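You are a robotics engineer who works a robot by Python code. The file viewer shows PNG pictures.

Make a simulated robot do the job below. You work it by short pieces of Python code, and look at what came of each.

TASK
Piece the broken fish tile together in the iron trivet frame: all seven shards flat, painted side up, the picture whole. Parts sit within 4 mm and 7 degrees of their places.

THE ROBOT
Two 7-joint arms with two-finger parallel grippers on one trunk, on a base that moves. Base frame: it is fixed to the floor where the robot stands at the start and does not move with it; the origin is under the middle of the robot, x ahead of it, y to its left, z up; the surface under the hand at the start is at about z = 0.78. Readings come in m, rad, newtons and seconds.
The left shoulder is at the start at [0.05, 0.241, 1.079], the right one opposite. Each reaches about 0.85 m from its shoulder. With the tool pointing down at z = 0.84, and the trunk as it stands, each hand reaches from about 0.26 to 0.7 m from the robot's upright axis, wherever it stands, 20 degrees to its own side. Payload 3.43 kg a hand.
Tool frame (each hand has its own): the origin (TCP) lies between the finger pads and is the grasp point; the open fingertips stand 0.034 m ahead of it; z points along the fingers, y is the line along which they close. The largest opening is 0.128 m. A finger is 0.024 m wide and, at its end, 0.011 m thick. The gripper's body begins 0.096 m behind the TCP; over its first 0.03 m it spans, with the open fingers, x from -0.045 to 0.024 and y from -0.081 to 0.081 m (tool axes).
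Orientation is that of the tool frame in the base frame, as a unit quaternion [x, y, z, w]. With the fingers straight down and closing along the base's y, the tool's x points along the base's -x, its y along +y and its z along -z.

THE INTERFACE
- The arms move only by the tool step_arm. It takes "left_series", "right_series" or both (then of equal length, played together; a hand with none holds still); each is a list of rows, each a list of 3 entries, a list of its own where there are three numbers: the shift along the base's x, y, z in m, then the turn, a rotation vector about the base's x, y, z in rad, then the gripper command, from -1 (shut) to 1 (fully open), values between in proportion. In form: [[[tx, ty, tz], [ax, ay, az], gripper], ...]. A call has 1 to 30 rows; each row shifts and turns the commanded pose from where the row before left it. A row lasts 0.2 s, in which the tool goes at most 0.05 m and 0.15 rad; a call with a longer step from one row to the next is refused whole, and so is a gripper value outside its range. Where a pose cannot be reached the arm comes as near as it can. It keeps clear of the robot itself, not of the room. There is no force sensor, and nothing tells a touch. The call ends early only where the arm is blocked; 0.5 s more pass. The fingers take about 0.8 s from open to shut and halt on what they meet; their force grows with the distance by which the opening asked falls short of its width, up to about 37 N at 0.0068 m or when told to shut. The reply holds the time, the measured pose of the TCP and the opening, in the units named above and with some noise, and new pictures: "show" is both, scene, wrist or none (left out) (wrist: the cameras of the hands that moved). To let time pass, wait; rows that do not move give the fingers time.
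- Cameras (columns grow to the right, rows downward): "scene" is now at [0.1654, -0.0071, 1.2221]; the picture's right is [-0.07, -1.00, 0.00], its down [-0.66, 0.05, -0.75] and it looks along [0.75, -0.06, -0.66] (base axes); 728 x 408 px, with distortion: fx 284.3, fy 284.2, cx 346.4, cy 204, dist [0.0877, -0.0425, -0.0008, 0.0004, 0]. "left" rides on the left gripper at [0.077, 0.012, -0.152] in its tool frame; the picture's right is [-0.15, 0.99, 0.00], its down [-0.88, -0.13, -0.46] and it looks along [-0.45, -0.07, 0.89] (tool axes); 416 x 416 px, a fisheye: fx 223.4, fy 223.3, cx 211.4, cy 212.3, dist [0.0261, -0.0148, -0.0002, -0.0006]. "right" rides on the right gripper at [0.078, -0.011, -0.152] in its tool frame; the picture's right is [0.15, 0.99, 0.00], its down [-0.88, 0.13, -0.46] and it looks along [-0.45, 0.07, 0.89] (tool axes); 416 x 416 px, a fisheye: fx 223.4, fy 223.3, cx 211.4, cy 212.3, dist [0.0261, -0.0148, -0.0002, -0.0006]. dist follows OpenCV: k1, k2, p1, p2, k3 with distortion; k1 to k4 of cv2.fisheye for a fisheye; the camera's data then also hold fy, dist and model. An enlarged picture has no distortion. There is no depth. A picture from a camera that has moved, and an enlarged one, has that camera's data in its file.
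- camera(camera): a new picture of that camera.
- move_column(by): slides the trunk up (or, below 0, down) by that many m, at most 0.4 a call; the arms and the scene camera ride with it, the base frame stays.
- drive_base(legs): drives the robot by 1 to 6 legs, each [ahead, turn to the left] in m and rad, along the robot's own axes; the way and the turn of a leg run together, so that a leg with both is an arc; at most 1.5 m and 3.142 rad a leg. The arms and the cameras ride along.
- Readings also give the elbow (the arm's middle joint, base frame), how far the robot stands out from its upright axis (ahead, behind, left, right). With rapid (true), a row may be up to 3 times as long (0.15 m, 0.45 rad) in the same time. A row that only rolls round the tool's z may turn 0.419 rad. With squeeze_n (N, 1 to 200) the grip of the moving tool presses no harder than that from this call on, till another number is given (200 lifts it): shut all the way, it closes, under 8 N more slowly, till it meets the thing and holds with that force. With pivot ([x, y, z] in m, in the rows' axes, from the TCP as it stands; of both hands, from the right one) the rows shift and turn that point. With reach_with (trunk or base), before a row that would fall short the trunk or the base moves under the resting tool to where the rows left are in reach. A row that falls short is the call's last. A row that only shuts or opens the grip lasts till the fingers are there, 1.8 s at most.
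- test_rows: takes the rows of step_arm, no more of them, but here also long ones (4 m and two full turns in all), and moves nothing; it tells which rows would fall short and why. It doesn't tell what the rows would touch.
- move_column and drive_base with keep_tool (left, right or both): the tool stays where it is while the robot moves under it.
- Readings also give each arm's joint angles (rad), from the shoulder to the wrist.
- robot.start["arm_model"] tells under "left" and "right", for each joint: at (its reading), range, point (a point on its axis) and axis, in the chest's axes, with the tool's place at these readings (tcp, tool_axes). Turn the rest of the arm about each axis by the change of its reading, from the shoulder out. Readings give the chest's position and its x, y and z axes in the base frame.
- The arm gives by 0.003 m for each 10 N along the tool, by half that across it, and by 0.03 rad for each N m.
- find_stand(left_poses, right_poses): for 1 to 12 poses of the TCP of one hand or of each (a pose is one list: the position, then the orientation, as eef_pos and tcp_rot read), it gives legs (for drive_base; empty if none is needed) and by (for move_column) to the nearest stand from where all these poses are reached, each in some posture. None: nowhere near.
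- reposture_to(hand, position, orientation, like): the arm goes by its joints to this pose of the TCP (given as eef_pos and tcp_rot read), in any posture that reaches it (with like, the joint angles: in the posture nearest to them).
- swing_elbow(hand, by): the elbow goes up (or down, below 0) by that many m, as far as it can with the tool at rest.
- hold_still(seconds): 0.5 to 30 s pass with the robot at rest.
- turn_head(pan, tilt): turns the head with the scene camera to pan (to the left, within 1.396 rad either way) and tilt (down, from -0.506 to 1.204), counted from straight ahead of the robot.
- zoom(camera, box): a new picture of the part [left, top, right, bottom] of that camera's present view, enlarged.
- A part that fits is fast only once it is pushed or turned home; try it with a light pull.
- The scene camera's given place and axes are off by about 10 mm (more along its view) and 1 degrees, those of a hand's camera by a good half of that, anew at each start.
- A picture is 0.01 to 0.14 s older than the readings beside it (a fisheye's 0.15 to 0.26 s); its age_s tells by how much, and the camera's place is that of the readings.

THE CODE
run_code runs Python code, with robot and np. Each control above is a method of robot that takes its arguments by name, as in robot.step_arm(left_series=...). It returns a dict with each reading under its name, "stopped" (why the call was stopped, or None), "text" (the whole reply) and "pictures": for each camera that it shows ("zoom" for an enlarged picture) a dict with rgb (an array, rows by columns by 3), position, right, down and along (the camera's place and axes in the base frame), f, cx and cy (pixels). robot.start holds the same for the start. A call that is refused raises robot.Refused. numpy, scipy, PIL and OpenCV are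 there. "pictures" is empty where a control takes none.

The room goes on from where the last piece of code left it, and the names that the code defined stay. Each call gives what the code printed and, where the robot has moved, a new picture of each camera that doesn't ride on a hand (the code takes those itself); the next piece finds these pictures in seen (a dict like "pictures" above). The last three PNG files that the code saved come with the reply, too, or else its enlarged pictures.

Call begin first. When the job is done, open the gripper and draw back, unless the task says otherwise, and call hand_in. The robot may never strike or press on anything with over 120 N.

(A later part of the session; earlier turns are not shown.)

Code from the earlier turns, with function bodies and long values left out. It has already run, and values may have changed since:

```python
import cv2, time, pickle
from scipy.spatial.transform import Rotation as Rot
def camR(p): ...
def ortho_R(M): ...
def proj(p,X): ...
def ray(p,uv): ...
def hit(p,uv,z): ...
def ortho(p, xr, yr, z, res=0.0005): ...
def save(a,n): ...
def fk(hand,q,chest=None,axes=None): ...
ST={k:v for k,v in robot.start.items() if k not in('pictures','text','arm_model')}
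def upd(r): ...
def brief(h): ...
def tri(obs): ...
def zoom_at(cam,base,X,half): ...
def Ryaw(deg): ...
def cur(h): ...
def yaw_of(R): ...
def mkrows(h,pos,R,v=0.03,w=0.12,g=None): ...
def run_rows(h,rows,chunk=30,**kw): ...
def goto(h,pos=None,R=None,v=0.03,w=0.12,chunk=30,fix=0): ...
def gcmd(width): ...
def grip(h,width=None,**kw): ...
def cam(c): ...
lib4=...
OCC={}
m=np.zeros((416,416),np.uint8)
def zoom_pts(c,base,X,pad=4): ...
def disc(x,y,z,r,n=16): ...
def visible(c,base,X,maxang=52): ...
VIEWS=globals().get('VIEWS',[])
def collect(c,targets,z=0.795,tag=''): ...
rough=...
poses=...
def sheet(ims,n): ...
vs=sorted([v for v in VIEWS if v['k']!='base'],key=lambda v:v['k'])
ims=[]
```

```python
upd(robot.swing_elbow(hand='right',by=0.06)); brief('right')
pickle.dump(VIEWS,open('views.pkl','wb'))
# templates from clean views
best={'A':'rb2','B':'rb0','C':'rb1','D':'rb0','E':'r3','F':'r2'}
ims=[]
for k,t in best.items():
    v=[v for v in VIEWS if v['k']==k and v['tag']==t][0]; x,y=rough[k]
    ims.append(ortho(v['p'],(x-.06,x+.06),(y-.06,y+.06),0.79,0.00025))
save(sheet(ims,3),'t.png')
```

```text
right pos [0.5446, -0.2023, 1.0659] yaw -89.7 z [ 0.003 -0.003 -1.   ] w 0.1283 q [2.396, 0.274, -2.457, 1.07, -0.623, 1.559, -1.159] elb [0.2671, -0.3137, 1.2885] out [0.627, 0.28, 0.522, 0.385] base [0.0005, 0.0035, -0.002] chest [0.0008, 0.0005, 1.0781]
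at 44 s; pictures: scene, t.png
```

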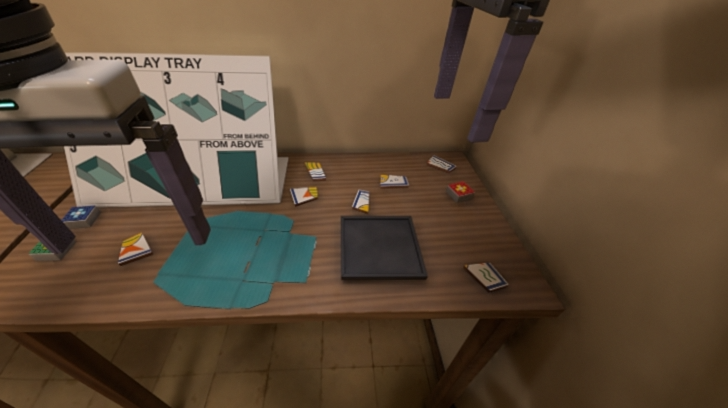

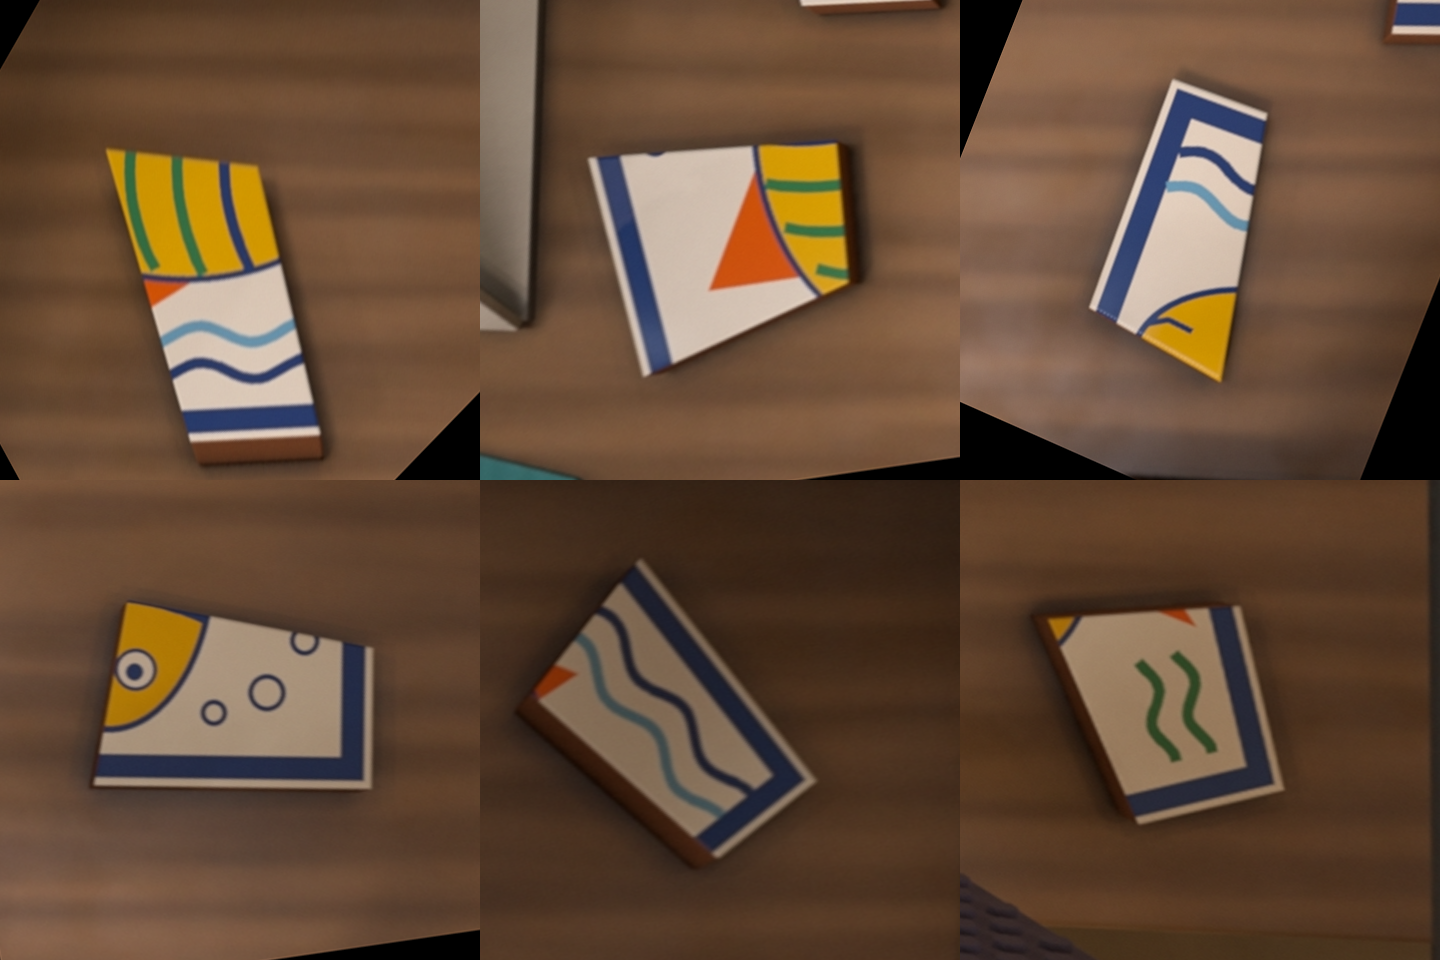

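```python
poses=[((0.48,0.3,0.98),0),((0.5,0.32,0.9),0),((0.5,0.32,0.9),60),((0.5,0.34,0.9),-70),((0.5,0.3,0.9),-150),((0.47,0.15,1.0),-170),((0.5,0.03,0.98),-170),((0.5,0.02,0.9),-190),((0.5,0.02,0.9),-110),((0.5,0.02,0.9),-50),((0.5,0.03,0.98),10),((0.5,0.03,0.96),70)]
for i,(P,y) in enumerate(poses):
    ok=goto('left',P,y); brief('left')
    if not ok: break
    print(collect('left',rough,tag='l%d'%i))
vs=sorted([v for v in VIEWS if v['k']!='base' and v['cam']=='left'],key=lambda v:v['k'])
ims=[]
for v in vs:
    x,y=rough[v['k']]; im=ortho(v['p'],(x-.06,x+.06),(y-.06,y+.06),0.79,0.0006); cv2.putText(im,v['k']+v['tag'],(3,14),0,0.5,(255,255,255)); ims.append(im)
save(sheet(ims,7),'t.png')
```

```text
left pos [0.4803, 0.2984, 0.9806] yaw -0.0 z [-0.004 -0.002 -1.   ] w 0.1279 q [1.827, 0.906, -1.492, 1.588, 1.742, -1.847, 0.712] elb [0.25, 0.4741, 1.1309] out [0.627, 0.28, 0.537, 0.386] base [0.0005, 0.0035, -0.002] chest [0.0008, 0.0003, 1.0782]
['C', 'D', 'G']
left pos [0.4986, 0.3204, 0.8978] yaw 0.1 z [-0.002 -0.    -1.   ] w 0.1279 q [1.686, 0.944, -1.56, 1.569, 1.641, -1.676, 0.63] elb [0.2489, 0.4805, 1.1007] out [0.627, 0.28, 0.542, 0.386] base [0.0005, 0.0035, -0.002] chest [-0.0003, 0.0009, 1.0786]
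['C', 'G']
left pos [0.5009, 0.322, 0.9022] yaw 59.7 z [-0.001  0.002 -1.   ] w 0.1279 q [1.707, 0.937, -1.576, 1.557, 1.649, -1.677, 1.667] elb [0.2492, 0.4797, 1.1065] out [0.627, 0.28, 0.541, 0.383] base [0.0005, 0.0035, -0.002] chest [0.0, 0.001, 1.0779]
['G']
left pos [0.5015, 0.3394, 0.9004] yaw -70.2 z [ 0.003 -0.007 -1.   ] w 0.1279 q [1.676, 0.972, -1.546, 1.543, 1.632, -1.679, -0.651] elb [0.2399, 0.4866, 1.0998] out [0.627, 0.28, 0.548, 0.383] base [0.0005, 0.0035, -0.002] chest [-0.0005, 0.0011, 1.0808]
['G']
left pos [0.5, 0.2989, 0.8984] yaw -150.0 z [ 0.001  0.004 -1.   ] w 0.1279 q [1.677, 0.901, -1.543, 1.585, 1.637, -1.682, -1.93] elb [0.2583, 0.4726, 1.0988] out [0.627, 0.28, 0.535, 0.383] base [0.0005, 0.0035, -0.002] chest [-0.0002, -0.0005, 1.0774]
['G']
left pos [0.471, 0.152, 1.0004] yaw -169.8 z [ 0.002 -0.002 -1.   ] w 0.1279 q [1.881, 0.578, -1.497, 1.581, 1.838, -1.803, -1.918] elb [0.3067, 0.3923, 1.1645] out [0.627, 0.28, 0.457, 0.382] base [0.0005, 0.0035, -0.002] chest [0.0001, 0.0017, 1.076]
['F', 'G']
left pos [0.499, 0.0255, 0.9804] yaw -169.7 z [-0.002 -0.002 -1.   ] w 0.1279 q [1.848, 0.188, -1.538, 1.26, 1.808, -1.733, -1.868] elb [0.3453, 0.2791, 1.1615] out [0.627, 0.28, 0.341, 0.382] base [0.0005, 0.0035, -0.002] chest [-0.0008, -0.0004, 1.0771]
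['B', 'C', 'F']
left pos [0.4999, 0.0221, 0.9002] yaw 169.4 z [-0.002  0.    -1.   ] w 0.1279 q [1.716, 0.204, -1.597, 1.335, 1.71, -1.609, -2.194] elb [0.3543, 0.2834, 1.1242] out [0.627, 0.28, 0.344, 0.383] base [0.0005, 0.0035, -0.002] chest [-0.0008, -0.0006, 1.0771]
['G']
left pos [0.4996, 0.02, 0.9015] yaw -109.7 z [-0.001  0.002 -1.   ] w 0.1279 q [1.744, 0.197, -1.644, 1.33, 1.744, -1.578, -0.787] elb [0.3551, 0.2844, 1.1311] out [0.627, 0.28, 0.344, 0.384] base [0.0005, 0.0035, -0.002] chest [-0.0017, 0.0003, 1.0812]
['B', 'C', 'D']
left pos [0.4994, 0.0206, 0.8983] yaw -50.0 z [ 0.001  0.002 -1.   ] w 0.1279 q [1.782, 0.195, -1.7, 1.337, 1.792, -1.538, 0.251] elb [0.352, 0.2824, 1.1398] out [0.627, 0.28, 0.345, 0.383] base [0.0005, 0.0035, -0.002] chest [0.0, 0.0001, 1.079]
[]
left pos [0.5003, 0.0289, 0.9801] yaw 9.9 z [-0.008 -0.005 -1.   ] w 0.1279 q [1.946, 0.192, -1.696, 1.258, 1.944, -1.635, 1.227] elb [0.3371, 0.281, 1.1919] out [0.627, 0.28, 0.346, 0.383] base [0.0005, 0.0035, -0.002] chest [-0.0007, 0.0008, 1.0783]
['B', 'F', 'G']
left pos [0.5002, 0.0288, 0.9608] yaw 69.9 z [-0.     0.007 -1.   ] w 0.1279 q [1.988, 0.178, -1.824, 1.281, 2.012, -1.539, 2.26] elb [0.3343, 0.2748, 1.1995] out [0.627, 0.28, 0.345, 0.383] base [0.0005, 0.0035, -0.002] chest [-0.0002, 0.0003, 1.0782]
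['A', 'C']
at 76 s; pictures: scene, t.png
```

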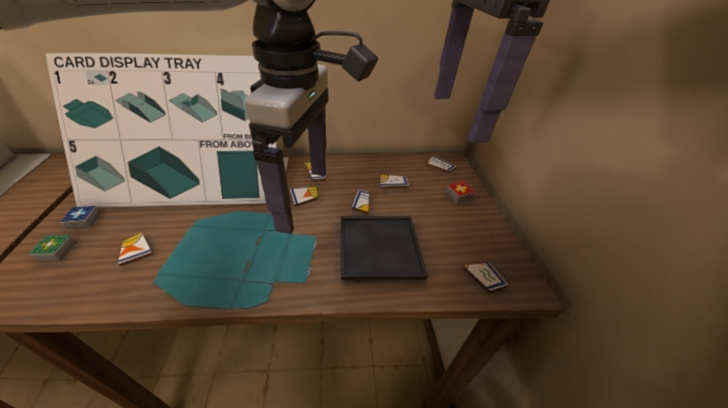

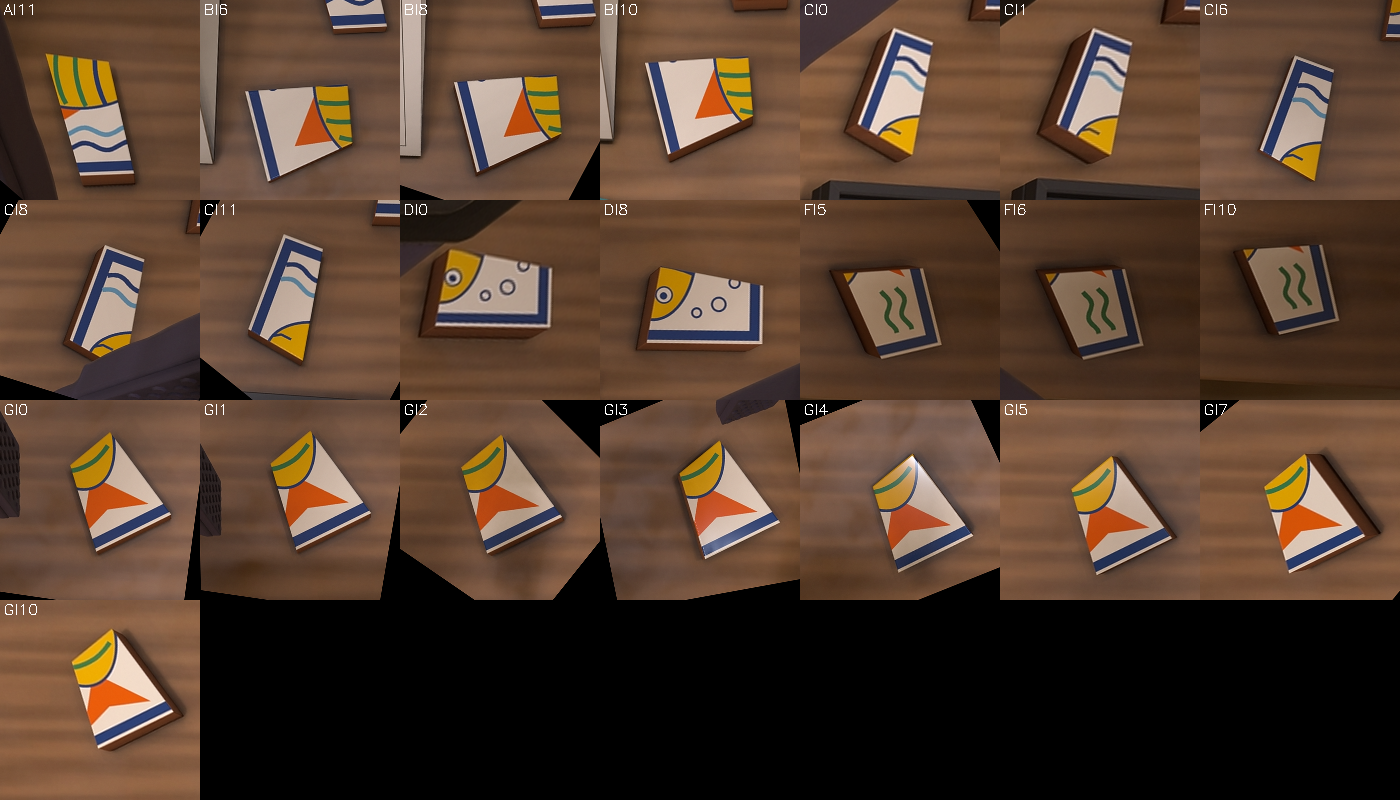

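```python
goto('left',(0.42,0.25,1.05),0); brief('left')
for i,(pan,tilt) in enumerate([(0,0.7),(-0.5,0.6),(0.4,0.6),(-0.2,1.0),(0,0.35)]):
    upd(robot.turn_head(pan=pan,tilt=tilt)); print(collect('scene',rough,tag='s%d'%i))
upd(robot.turn_head(pan=-0.1,tilt=0.72))
lib5=r'''
from scipy.optimize import least_squares
from scipy import ndimage as ndi
def px2w(px,xr,yr,res): px=np.asarray(px,float); return np.c_[xr[1]-res*px[:,1],yr[1]-res*px[:,0]]
def w2px(w,xr,yr,res): w=np.asarray(w,float); return np.c_[(yr[1]-w[:,1])/res,(xr[1]-w[:,0])/res]
CAL=globals().get('CAL',{c:np.zeros(6) for c in('left','right','scene')})
def corr(p,c,d=None):
    d=CAL[c] if d is None else d
    R=ortho_R(camR(p)); q=dict(p); q['position']=p['position']+R@d[:3]
    R2=R@Rot.from_rotvec(d[3:]).as_matrix(); q['right'],q['down'],q['along']=R2.T
    return q
def feat(im):
    f=im.astype(np.float32); return cv2.GaussianBlur(f[...,1]*0.6+f[...,2]*0.4,(0,0),1.0)
def match_tpl(T,Tc,im,motion=cv2.MOTION_HOMOGRAPHY):
    m=np.zeros(T.shape[:2],np.uint8); cv2.fillPoly(m,[np.round(Tc).astype(np.int32)],1)
    x0,y0,w,h=cv2.boundingRect(m); ft=feat(T); fi=feat(im)
    pad=60; fp=cv2.copyMakeBorder(fi,pad,pad,pad,pad,cv2.BORDER_REPLICATE)
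    s=cv2.matchTemplate(fp,ft[y0:y0+h,x0:x0+w],cv2.TM_CCOEFF_NORMED,mask=m[y0:y0+h,x0:x0+w].astype(np.float32)); s=np.nan_to_num(s,nan=0,posinf=0,neginf=0)
    _,mx,_,loc=cv2.minMaxLoc(s); dx,dy=loc[0]-pad-x0,loc[1]-pad-y0
    me=cv2.erode(m,np.ones((7,7),np.uint8))
    W=np.array([[1,0,-dx],[0,1,-dy]],np.float32); crit=(3,100,1e-6)
    cc,W=cv2.findTransformECC(fi,ft,W,cv2.MOTION_AFFINE,crit,me,7)
    H=np.vstack([W,[0,0,1]]).astype(np.float32)
    if motion==cv2.MOTION_HOMOGRAPHY: cc,H=cv2.findTransformECC(fi,ft,H,motion,crit,me,3)
    return cv2.perspectiveTransform(np.array(Tc,np.float32)[None],np.linalg.inv(H))[0],cc
'''
open('lib5.py','w').write(lib5); exec(lib5)
best['G']='l1'
TC={'A':[(106,149),(258,166),(321,433),(191,442)],'B':[(108,158),(357,143),(370,281),(165,377)],'C':[(213,79),(308,114),(261,382),(129,308)],'D':[(127,123),(373,168),(372,308),(95,305)],'E':[(161,80),(336,301),(237,378),(53,214)],'F':[(86,139),(280,126),(324,310),(178,344)],'G':[(266,74),(410,271),(233,358),(170,156)]}
T0={}
def win(k): x,y=rough[k]; return (x-.06,x+.06),(y-.06,y+.06)
for k,t in best.items():
    v=[v for v in VIEWS if v['k']==k and v['tag']==t][0]; T0[k]=ortho(v['p'],*win(k),0.79,0.00025)
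OBS=[]
for v in VIEWS:
    k=v['k']
    if k=='base': continue
    im=ortho(v['p'],*win(k),0.79,0.00025)
    try: c,cc=match_tpl(T0[k],np.array(TC[k],float),im,cv2.MOTION_AFFINE)
    except cv2.error: print('fail',k,v['tag']); continue
    X=np.c_[px2w(c,*win(k),0.00025),np.full(4,0.79)]
    OBS.append(dict(v=v,k=k,cam=v['cam'],uv=proj(v['p'],X),cc=cc,X=X))
print([(o['k']+o['v']['tag'],round(o['cc'],2)) for o in OBS])
```

```text
left pos [0.4214, 0.2505, 1.051] yaw -0.2 z [ 0.006 -0.004 -1.   ] w 0.1279 q [2.14, 0.876, -1.649, 1.74, 1.997, -1.852, 0.909] elb [0.2306, 0.4638, 1.1941] out [0.627, 0.28, 0.531, 0.384] base [0.0005, 0.0035, -0.002] chest [-0.0002, -0.0005, 1.0805]
['A', 'B', 'C', 'D', 'E', 'F', 'G']
['A', 'B', 'C', 'D', 'E', 'F']
['A', 'B', 'C', 'D', 'E', 'G']
['A', 'B', 'C', 'D', 'E', 'F', 'G']
['A', 'B', 'C', 'D', 'E']
[('Br0', 0.99), ('Cr0', 0.99), ('Fr0', 1.0), ('Br1', 1.0), ('Cr1', 0.99), ('Ar2', 1.0), ('Br2', 1.0), ('Cr2', 0.99), ('Fr2', 1.0), ('Br3', 1.0), ('Cr3', 0.96), ('Dr3', 0.99), ('Er3', 1.0), ('Br4', 1.0), ('Cr4', 0.46), ('Dr4', 0.99), ('Br5', 1.0), ('Cr5', 0.72), ('Dr5', 0.99), ('Br6', 1.0), ('Cr6', 0.88), ('Dr6', 0.96), ('Fr6', 1.0), ('Brb0', 1.0), ('Crb0', 0.64), ('Drb0', 1.0), ('Crb1', 1.0), ('Arb2', 1.0), ('Brb2', 1.0), ('Cl0', 0.99), ('Dl0', 0.99), ('Gl0', 1.0), ('Cl1', 0.99), ('Gl1', 1.0), ('Gl2', 0.99), ('Gl3', 0.98), ('Gl4', 0.89), ('Fl5', 0.99), ('Gl5', 0.95), ('Bl6', 1.0), ('Cl6', 0.97), ('Fl6', 0.99), ('Gl7', 0.99), ('Bl8', 0.99), ('Cl8', 0.99), ('Dl8', 0.98), ('Bl10', 1.0), ('Fl10', 0.99), ('Gl10', 0.99), ('Al11', 0.99), ('Cl11', 0.98), ('As0', 1.0), ('Bs0', 1.0), ('Cs0', 0.99), ('Ds0', 0.99), ('Es0', 0.99), ('Fs0', 0.99), ('Gs0', 1.0), ('As1', 1.0), ('Bs1', 1.0), ('Cs1', 0.99), ('Ds1', 0.99), ('Es1', 0.99), ('Fs1', 0.99), ('As2',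 1.0), ('Bs2', 1.0), ('Cs2', 0.99), ('Ds2', 0.99), ('Es2', 0.98), ('Gs2', 1.0), ('As3', 1.0), ('Bs3', 1.0), ('Cs3', 0.99), ('Ds3', 0.99), ('Es3', 0.99), ('Fs3', 0.99), ('Gs3', 1.0), ('As4', 1.0), ('Bs4', 1.0), ('Cs4', 0.99), ('Ds4', 0.99), ('Es4', 0.99)]
at 89 s; pictures: scene, 213_zoom.png, 214_zoom.png, 215_zoom.png
```

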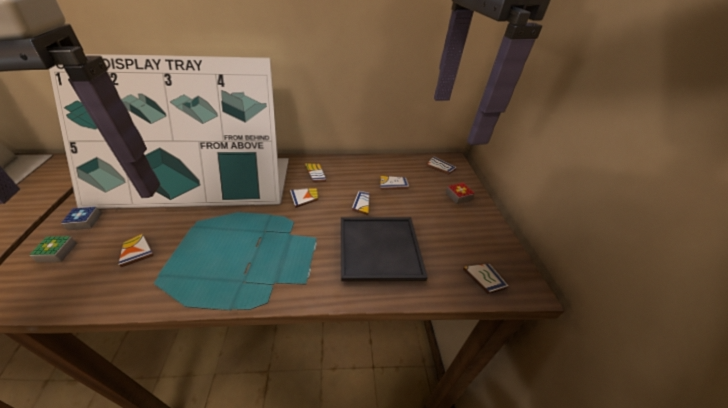

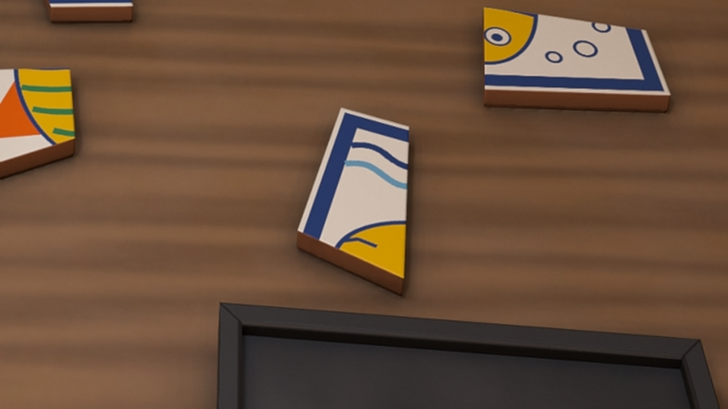

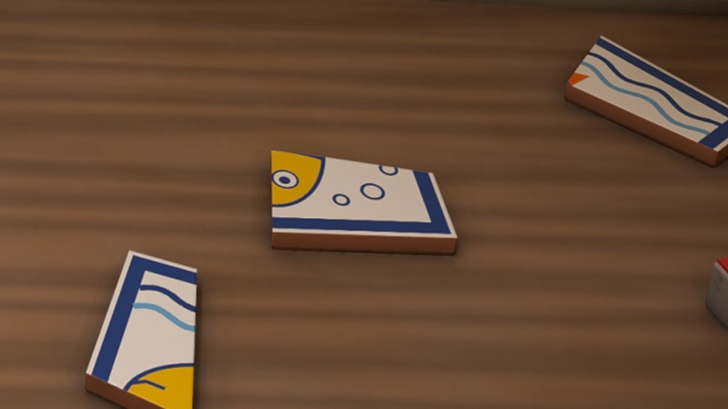

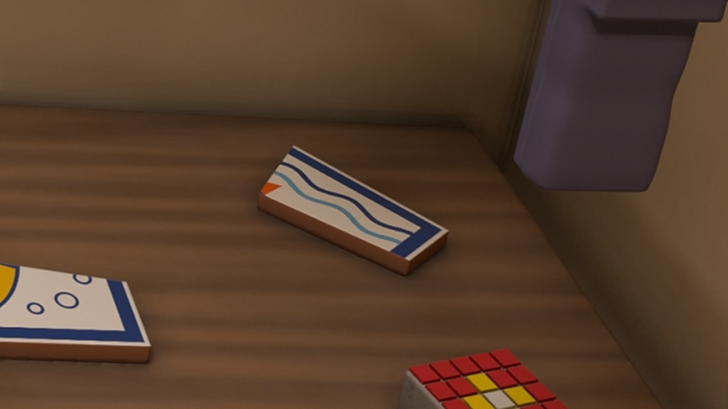

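```python
K='ABCDEFG'; CAMS=['left','right','scene']
good=[o for o in OBS if o['cc']>0.94]
def unpack(x):
    cal={c:x[6*i:6*i+6] for i,c in enumerate(CAMS)}; z=x[18]
    P={k:np.c_[x[19+8*i:27+8*i].reshape(4,2),np.full(4,z)] for i,k in enumerate(K)}
    return cal,P
def res(x,per=False):
    cal,P=unpack(x); out=[]
    for o in good:
        p=corr(o['v']['p'],o['cam'],cal[o['cam']]); d=ray(p,o['uv']); V=P[o['k']]-p['position']
        e=V-d*(V*d).sum(1,keepdims=True); out.append(e.ravel()*1000*(0.5 if o['cam']=='scene' else 1))
    if per: return out
    return np.concatenate(out+[x[:18]/np.tile([.01]*3+[.02]*3,3)*0.3])
x0=np.r_[np.zeros(18),0.79,np.concatenate([px2w(TC[k],*win(k),0.00025).ravel() for k in K])]
sol=least_squares(res,x0,loss='soft_l1',f_scale=0.5,x_scale=0.001)
cal,P0=unpack(sol.x)
for c in CAMS: print(c,cal[c][:3]*1000,np.degrees(cal[c][3:]))
print('z',sol.x[18])
print([(o['k']+o['v']['tag'],round(float(np.sqrt((e**2).sum()/4)),2)) for o,e in zip(good,res(sol.x,True))])
for k in K: print(k,P0[k][:,:2].mean(0),np.linalg.norm(np.roll(P0[k],-1,0)-P0[k],axis=1)*1000)
CAL.update(cal)
```

```text
left [ 0.3578 -5.948  -3.1873] [ 0.1717 -0.0827  0.0499]
right [-2.519   5.2255  3.6799] [ 0.2076 -0.0805  0.4482]
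scene [-5.523   7.0479 -1.0901] [-0.4312  0.0389 -1.142 ]
z 0.7880810595868957
[('Br0', 0.49), ('Cr0', 0.35), ('Fr0', 0.91), ('Br1', 0.8), ('Cr1', 0.38), ('Ar2', 0.4), ('Br2', 0.51), ('Cr2', 0.37), ('Fr2', 0.75), ('Br3', 1.11), ('Cr3', 0.87), ('Dr3', 1.09), ('Er3', 0.41), ('Br4', 1.21), ('Dr4', 1.1), ('Br5', 1.0), ('Dr5', 0.7), ('Br6', 0.56), ('Dr6', 0.46), ('Fr6', 0.55), ('Brb0', 0.56), ('Drb0', 0.51), ('Crb1', 0.87), ('Arb2', 0.34), ('Brb2', 0.35), ('Cl0', 0.44), ('Dl0', 0.38), ('Gl0', 1.07), ('Cl1', 0.43), ('Gl1', 0.11), ('Gl2', 1.07), ('Gl3', 0.46), ('Fl5', 0.39), ('Gl5', 0.43), ('Bl6', 1.44), ('Cl6', 1.09), ('Fl6', 0.34), ('Gl7', 1.63), ('Bl8', 0.43), ('Cl8', 0.93), ('Dl8', 0.97), ('Bl10', 1.43), ('Fl10', 0.32), ('Gl10', 1.34), ('Al11', 0.54), ('Cl11', 0.69), ('As0', 0.16), ('Bs0', 0.07), ('Cs0', 0.12), ('Ds0', 0.09), ('Es0', 0.27), ('Fs0', 0.22), ('Gs0', 0.19), ('As1', 0.12), ('Bs1', 0.06), ('Cs1', 0.16), ('Ds1', 0.13), ('Es1', 0.31), ('Fs1', 0.27), ('As2', 0.23), ('Bs2', 0.23), ('Cs2', 0.08), ('Ds2', 0.08), ('Es2', 0.22), ('Gs2', 0.45), ('As3', 0.3), ('Bs3', 0.24), ('Cs3', 0.24), ('Ds3', 0.16), ('Es3', 0.34), ('Fs3', 0.36), ('Gs3', 0.32), ('As4', 0.38), ('Bs4', 0.3), ('Cs4', 0.17), ('Ds4', 0.26), ('Es4', 0.15)]
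A [0.7729 0.0162] [38.253  68.8536 32.5777 76.5658]
B [0.6779 0.0418] [62.5496 34.7524 56.7221 56.7556]
C [ 0.6488 -0.0889] [25.6871 68.6575 38.4038 61.5236]
D [ 0.7153 -0.1777] [62.6707 35.1125 69.4383 46.327 ]
E [ 0.7791 -0.3199] [70.913  31.6326 61.9749 43.3623]
F [ 0.4319 -0.2816] [48.5989 47.3535 37.4858 56.2114]
G [0.5446 0.3507] [61.4165 49.7739 53.1935 31.827 ]
at 89 s; pictures: none, as the robot has not moved
```

```python
ZT=sol.x[18]
# tile-frame rough placement: (corner index pair on border, direction)
def rot2(a): return np.array([[np.cos(a),-np.sin(a)],[np.sin(a),np.cos(a)]])
def ang(v): return np.arctan2(v[1],v[0])
# local frames: u right, v up (picture upright), right-handed like base xy
bord={'A':[(2,3,180)],'B':[(3,0,0)],'C':[(0,1,180),(3,0,-90)],'D':[(1,2,0),(2,3,-90)],'E':[(0,1,180),(1,2,90)],'F':[(1,2,90),(2,3,0)],'G':[(1,2,90)]}
POLY={};POSE0={};TPL={}
TR=0.0002; TN=500
for k in K:
    P=P0[k][:,:2]; s=0j
    for i,j,d in bord[k]:
        e=P[j]-P[i]; s+=np.linalg.norm(e)**2*np.exp(1j*(ang(e)-np.radians(d)))
    th=np.angle(s); c=P.mean(0); POLY[k]=(P-c)@rot2(th); POSE0[k]=np.r_[c,th]
def loc2px(L): L=np.asarray(L); return np.c_[TN/2+L[:,0]/TR,TN/2-L[:,1]/TR]
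for k in K:
    acc=[]
    for o in good:
        if o['k']==k and o['cc']>0.985:
            H=cv2.getPerspectiveTransform(loc2px(POLY[k]).astype(np.float32),o['uv'].astype(np.float32))
            im=cv2.warpPerspective(o['v']['p']['rgb'],H,(TN,TN),flags=cv2.INTER_CUBIC|cv2.WARP_INVERSE_MAP).astype(np.float32)
            m=np.zeros((TN,TN),np.uint8); cv2.fillPoly(m,[loc2px(POLY[k]).astype(np.int32)],1)
            acc.append(im/np.percentile(im[m>0],90,axis=0)*215)
    TPL[k]=np.clip(np.median(acc,0),0,255).astype(np.uint8)
ims=[]
for k in K:
    im=TPL[k].copy(); 
    for q in loc2px(POLY[k]): cv2.circle(im,tuple(np.round(q).astype(int)),2,(255,0,255),-1)
    ims.append(im[30:470,30:470])
save(sheet(ims,4),'t.png')
sc=cam('scene'); FV=[]
p=corr(zoom_pts('scene',sc,disc(0.51,-0.11,0.785,0.11),0),'scene'); FV.append(p); save(p['rgb'],'f1.png')
save(ortho(p,(0.41,0.61),(-0.21,-0.01),0.787,0.0002),'f2.png')
```

```text
at 89 s; pictures: t.png, f1.png, f2.png
```

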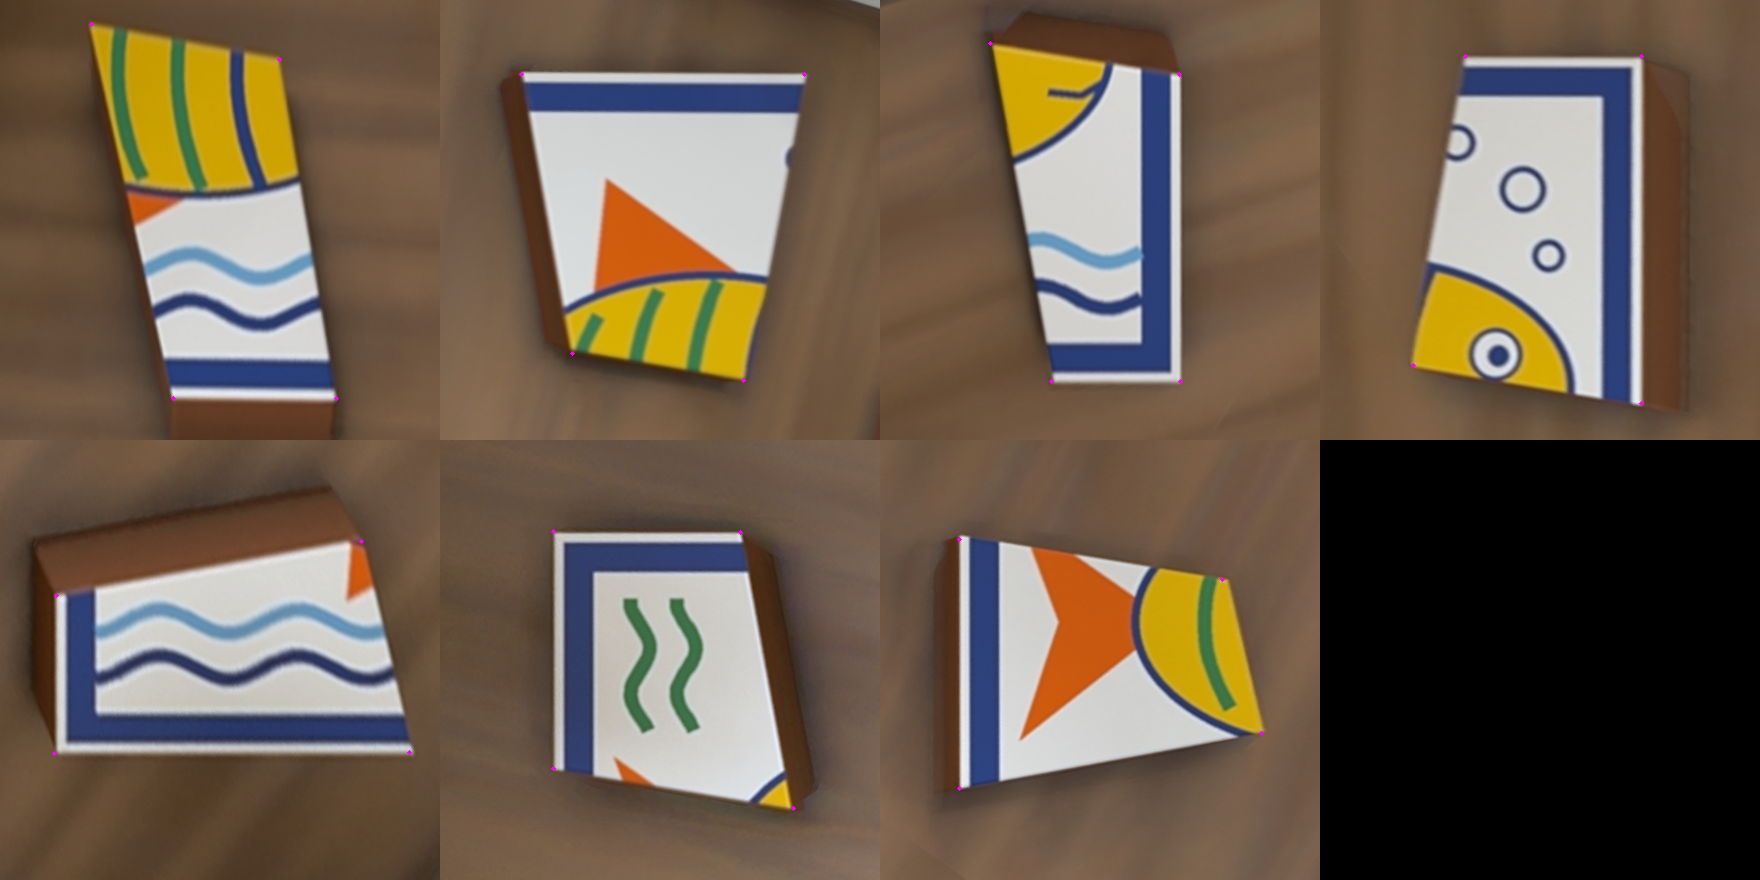

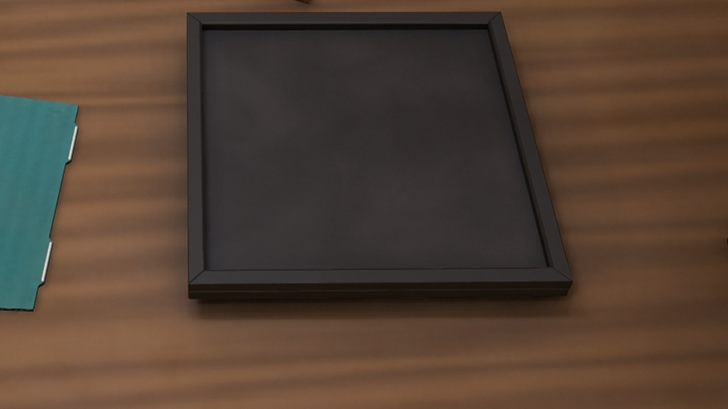

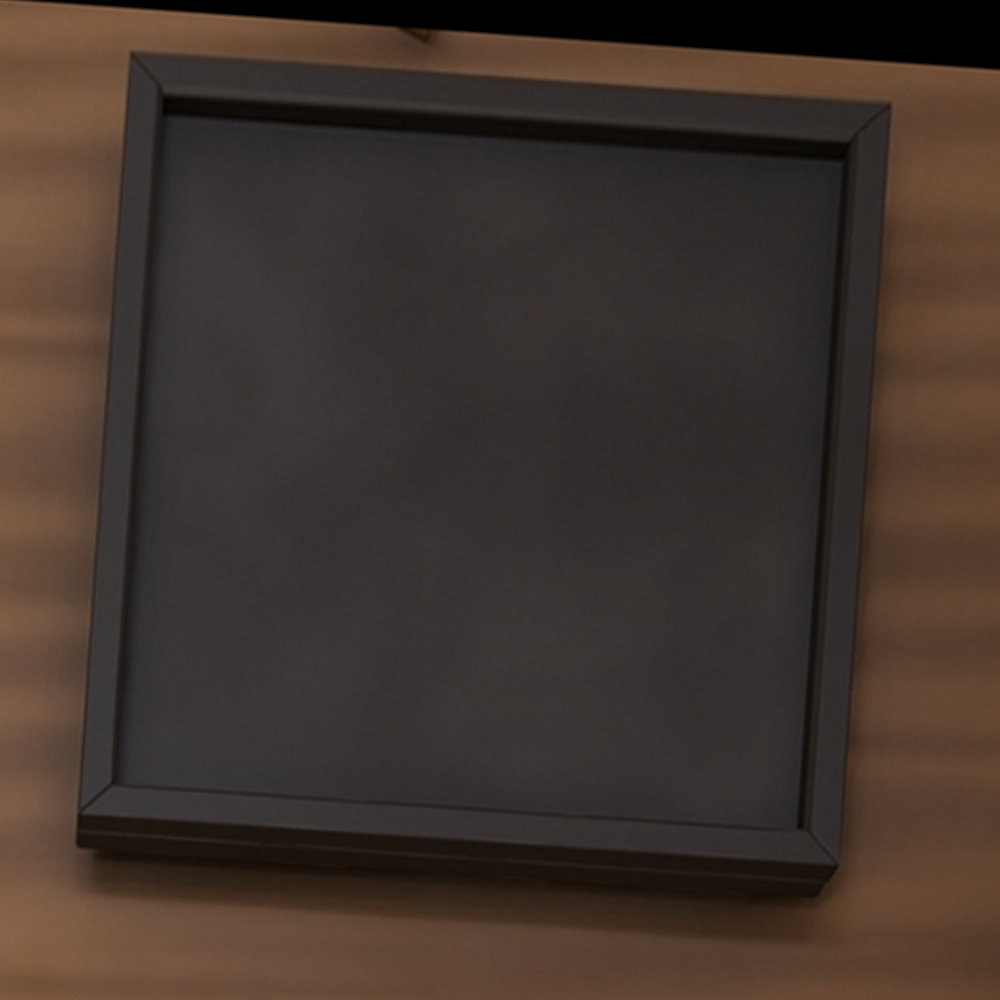

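```python
# outer edges: (shard, corner i, corner j, axis, sign)
outer=[('A',2,3,1,-1),('B',3,0,1,1),('C',0,1,1,-1),('C',3,0,0,1),('D',1,2,1,1),('D',2,3,0,1),('E',0,1,1,-1),('E',1,2,0,-1),('F',1,2,0,-1),('F',2,3,1,1),('G',1,2,0,-1)]
inner=[('A',1,'C',1),('B',0,'D',0),('B',2,'F',3),('B',1,'A',0),('C',2,'D',3),('E',3,'A',3),('G',3,'A',3),('E',2,'G',0),('F',0,'G',2)]
def place(k,pose): return POLY[k]@rot2(pose[2]).T+pose[:2]
def edge_d(P,i,Q):
    a,b=P[i],P[(i+1)%4]; t=(b-a)/np.linalg.norm(b-a); n=np.array([-t[1],t[0]]); return (Q-a)@n
def lres(x):
    L={k:place(k,x[3*i:3*i+3]) for i,k in enumerate(K)}; S_,g=x[21:23]; o=[]
    for k,i,j,ax,s in outer: o+=[L[k][i,ax]-s*S_/2,L[k][j,ax]-s*S_/2]
    for a,i,b,j in inner: o+=list(edge_d(L[b],j,L[a][[i,(i+1)%4]])-g)
    return np.array(o)*1000
init={'A':(.015,-.03),'B':(0,.035),'C':(.05,-.03),'D':(.045,.033),'E':(-.033,-.047),'F':(-.045,.04),'G':(-.038,-.007)}
s2=least_squares(lres,np.r_[np.concatenate([[*init[k],0] for k in K]),.132,.0015],x_scale=0.001)
print(s2.x[21:],lres(s2.x))
LAY={k:s2.x[3*i:3*i+3] for i,k in enumerate(K)}
for k in K: print(k,LAY[k][:2]*1000,np.degrees(LAY[k][2]))
def render(poses,N=760):
    out=np.zeros((N,N,3),np.uint8)+40
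    for k,ps in poses.items():
        Q=place(k,ps); q=np.c_[N/2+Q[:,0]/TR,N/2-Q[:,1]/TR].astype(np.float32)
        H=cv2.getPerspectiveTransform(loc2px(POLY[k]).astype(np.float32),q)
        im=cv2.warpPerspective(TPL[k],H,(N,N)); m=np.zeros((N,N),np.uint8); cv2.fillPoly(m,[np.round(q).astype(np.int32)],1); out[m>0]=im[m>0]
    return out
save(render(LAY),'t.png')
goto('left',(0.47,0.1,1.0),-60); goto('left',(0.47,-0.05,0.92),-90); brief('left')
robot.hold_still(seconds=0.5); b=cam('left')
p=corr(zoom_pts('left',b,disc(0.51,-0.11,0.79,0.11),0),'left'); FV.append(p); save(p['rgb'],'f1.png')
save(ortho(p,(0.41,0.61),(-0.21,-0.01),0.787,0.0002),'f2.png')
```

```text
[0.1328 0.0019] [ 0.2604 -0.2321 -0.2973  0.2459 -0.0234  0.0537  0.0875  0.0372  0.0763 -0.0701  0.1439 -0.2253  0.067  -0.0822 -0.2468 -0.0153  0.1557 -0.0815
  0.0062 -0.0042 -0.0712  0.2158  0.0282 -0.1535 -0.3296  0.4109  0.0221  0.0556  0.2644 -0.2417  0.2075 -0.1994 -0.2759  0.0146  0.2663 -0.1278
  0.0901 -0.0448 -0.1122  0.1252]
A [ 15.1378 -30.8387] 0.8662335791261035
B [ 1.2504 37.1043] 0.5484258302166394
C [ 50.5799 -34.1291] -0.06538605886174448
D [46.1853 33.6328] -0.2912348326648088
E [-33.5633 -47.9486] 0.0309473698079019
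F [-45.0182  40.785 ] 0.17027191185886623
G [-38.0852  -7.3634] -0.33032608955428944
left pos [0.4684, -0.0517, 0.9213] yaw -90.2 z [-0.003  0.003 -1.   ] w 0.1279 q [1.766, 0.014, -1.595, 1.257, 1.765, -1.614, -0.33] elb [0.3528, 0.229, 1.1396] out [0.627, 0.28, 0.294, 0.384] base [0.0005, 0.0035, -0.002] chest [0.0002, -0.0003, 1.0804]
at 93 s; pictures: scene, t.png, f1.png, f2.png
```

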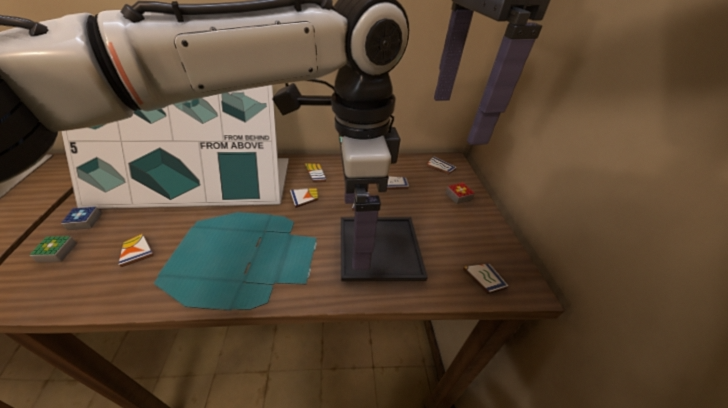

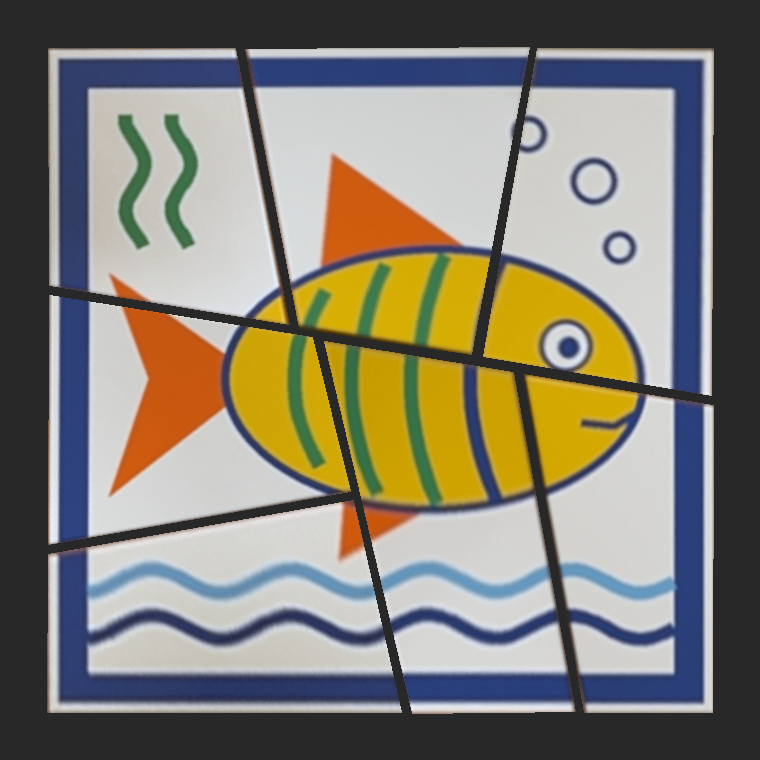

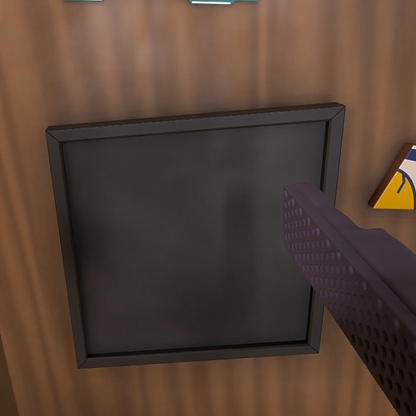

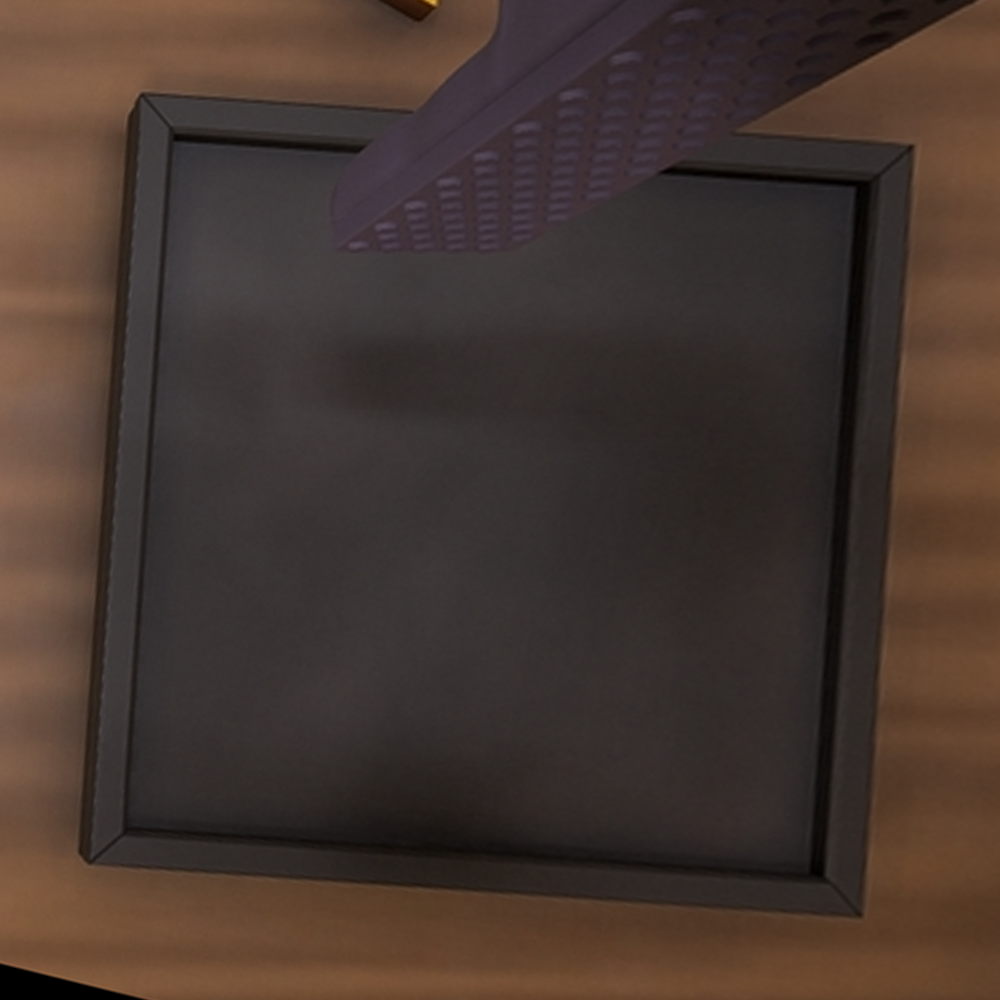

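```python
def o2uv(p,px,xr,yr,z,res): return proj(p,np.c_[px2w(px,xr,yr,res),np.full(len(px),z)])
so=[(131,51),(891,102),(838,865),(77,811),(161,93),(850,141),(803,828),(113,784),(164,113),(842,160)]
lo=[(141,93),(914,145),(862,917),(89,864),(173,133),(874,180),(826,878),(127,830),(173,141),(857,186)]
a=o2uv(FV[0],so,(0.41,0.61),(-0.21,-0.01),0.787,0.0002); b_=o2uv(FV[1],lo,(0.41,0.61),(-0.21,-0.01),0.787,0.0002)
FC=[]
for i in range(10):
    X,e=tri([(FV[0],a[i]),(FV[1],b_[i])]); FC.append(X); print(X,e)
FC=np.array(FC)
print(np.linalg.norm(np.roll(FC[:4],-1,0)-FC[:4],axis=1),np.linalg.norm(np.roll(FC[4:8],-1,0)-FC[4:8],axis=1))
# close-up of corners
ims=[]
for i in range(4):
    p=corr(zoom_pts('left',b,disc(*FC[4+i],0.02),0),'left'); ims.append(np.clip(p['rgb'].astype(float)*2,0,255).astype(np.uint8))
save(sheet(ims,2),'t.png')
upd(robot.turn_head(pan=-0.25,tilt=0.72))
goto('left',(0.45,0.12,1.0),-60)
sc=cam('scene'); ims=[]; SV=[]
for X in (FC[1],FC[2],FC[3],np.r_[POSE0['C'][:2],0.785]):
    p=corr(zoom_pts('scene',sc,disc(*X,0.02),0),'scene'); SV.append(p); ims.append(np.clip(p['rgb'].astype(float)*2,0,255).astype(np.uint8))
save(sheet(ims,2),'t2.png')
```

```text
[ 0.5865 -0.0351  0.8   ] [np.float64(0.0001), np.float64(0.0001)]
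[ 0.5765 -0.1825  0.8   ] [np.float64(0.0001), np.float64(0.0001)]
[ 0.429  -0.1727  0.7996] [np.float64(0.0002), np.float64(0.0002)]
[ 0.4392 -0.0249  0.7999] [np.float64(0.0001), np.float64(0.0001)]
[ 0.579  -0.0411  0.7995] [np.float64(0.0001), np.float64(0.0001)]
[ 0.5699 -0.1751  0.7993] [np.float64(0.0002), np.float64(0.0002)]
[ 0.4364 -0.166   0.7993] [np.float64(0.0002), np.float64(0.0002)]
[ 0.4455 -0.0322  0.7985] [np.float64(0.0004), np.float64(0.0004)]
[ 0.5787 -0.0421  0.7959] [np.float64(0.0001), np.float64(0.0001)]
[ 0.5702 -0.1752  0.7952] [np.float64(0.0001), np.float64(0.0001)]
[0.1478 0.1478 0.1482 0.1476] [0.1343 0.1338 0.1341 0.1338]
at 96 s; pictures: scene, t.png, t2.png
```

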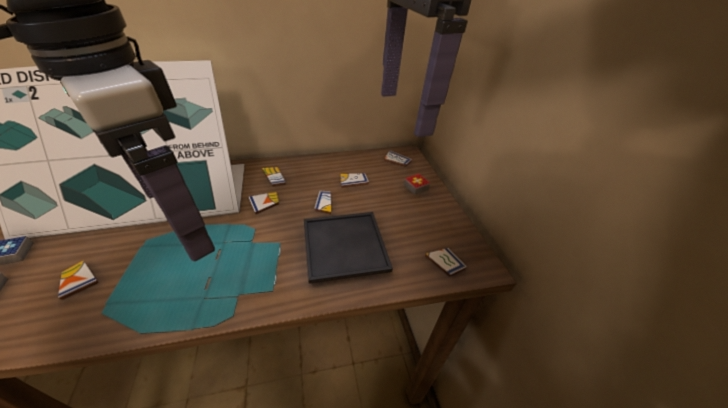

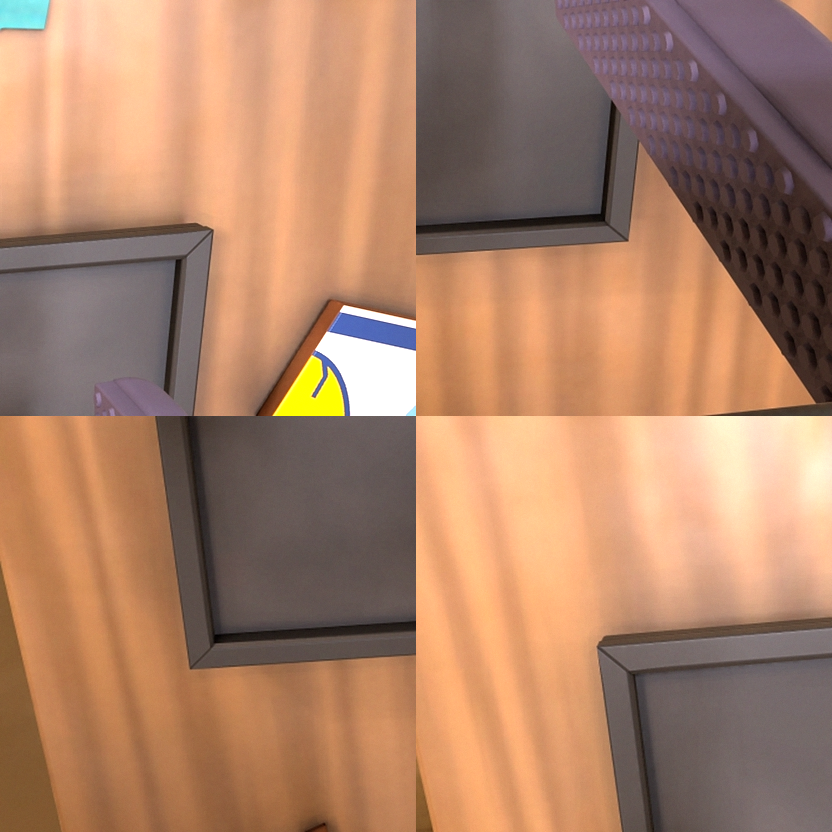

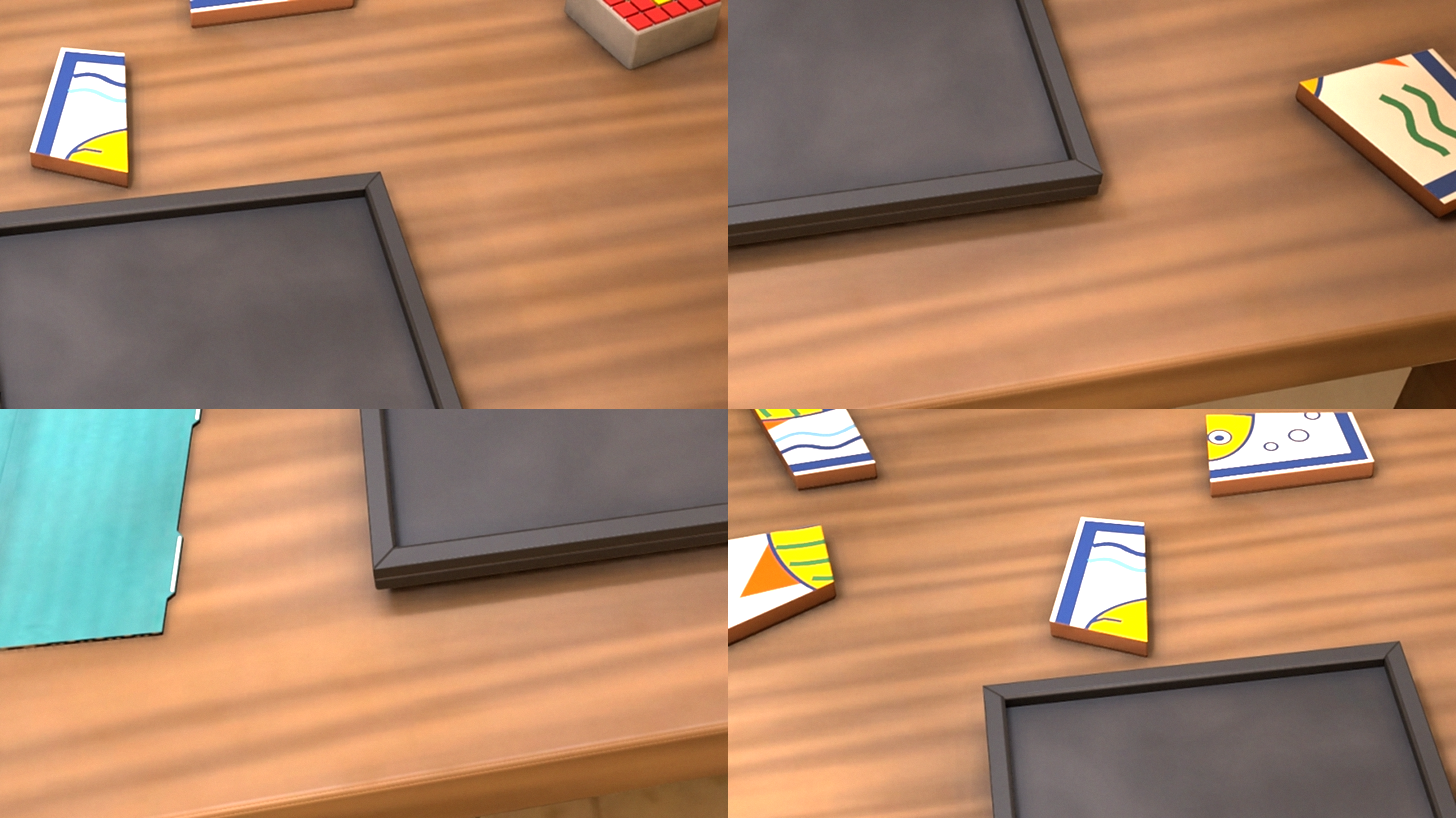

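```python
def vheight(p,top,bot,ztop):
    X=hit(p,top,ztop)[0]; zs=np.linspace(ztop-0.03,ztop,601); uv=proj(p,np.c_[np.full(601,X[0]),np.full(601,X[1]),zs])
    e=np.linalg.norm(uv-bot,axis=1); return X,ztop-zs[e.argmin()],e.min()
p=SV[3]
save(cv2.resize(np.clip(p['rgb'][190:310,300:460]*1.8,0,255).astype(np.uint8),None,fx=6,fy=6,interpolation=cv2.INTER_CUBIC),'t.png')
print(vheight(p,(418,233),(419,247),ZT),vheight(p,(322,213),(323,227),ZT),vheight(p,(646,52),(645,67),ZT))
upd(robot.turn_head(pan=-0.5,tilt=0.6)); sc=cam('scene')
p=corr(zoom_pts('scene',sc,disc(0.8,-0.36,0.8,0.1),0),'scene'); WP=p; save(np.clip(p['rgb']*2.0,0,255).astype(np.uint8),'t2.png')
p=corr(zoom_pts('scene',sc,disc(0.38,-0.38,0.72,0.16),0),'scene'); WP2=p; save(np.clip(p['rgb']*2.5,0,255).astype(np.uint8),'t3.png')
```

```text
(array([ 0.6078, -0.0968,  0.7881]), np.float64(0.007099999999999995), np.float64(0.5895810186939517)) (array([ 0.6261, -0.0642,  0.7881]), np.float64(0.007099999999999995), np.float64(0.11782394381500058)) (array([ 0.6944, -0.2103,  0.7881]), np.float64(0.007850000000000024), np.float64(0.26763624812784903))
at 97 s; pictures: scene, t.png, t2.png, t3.png
```

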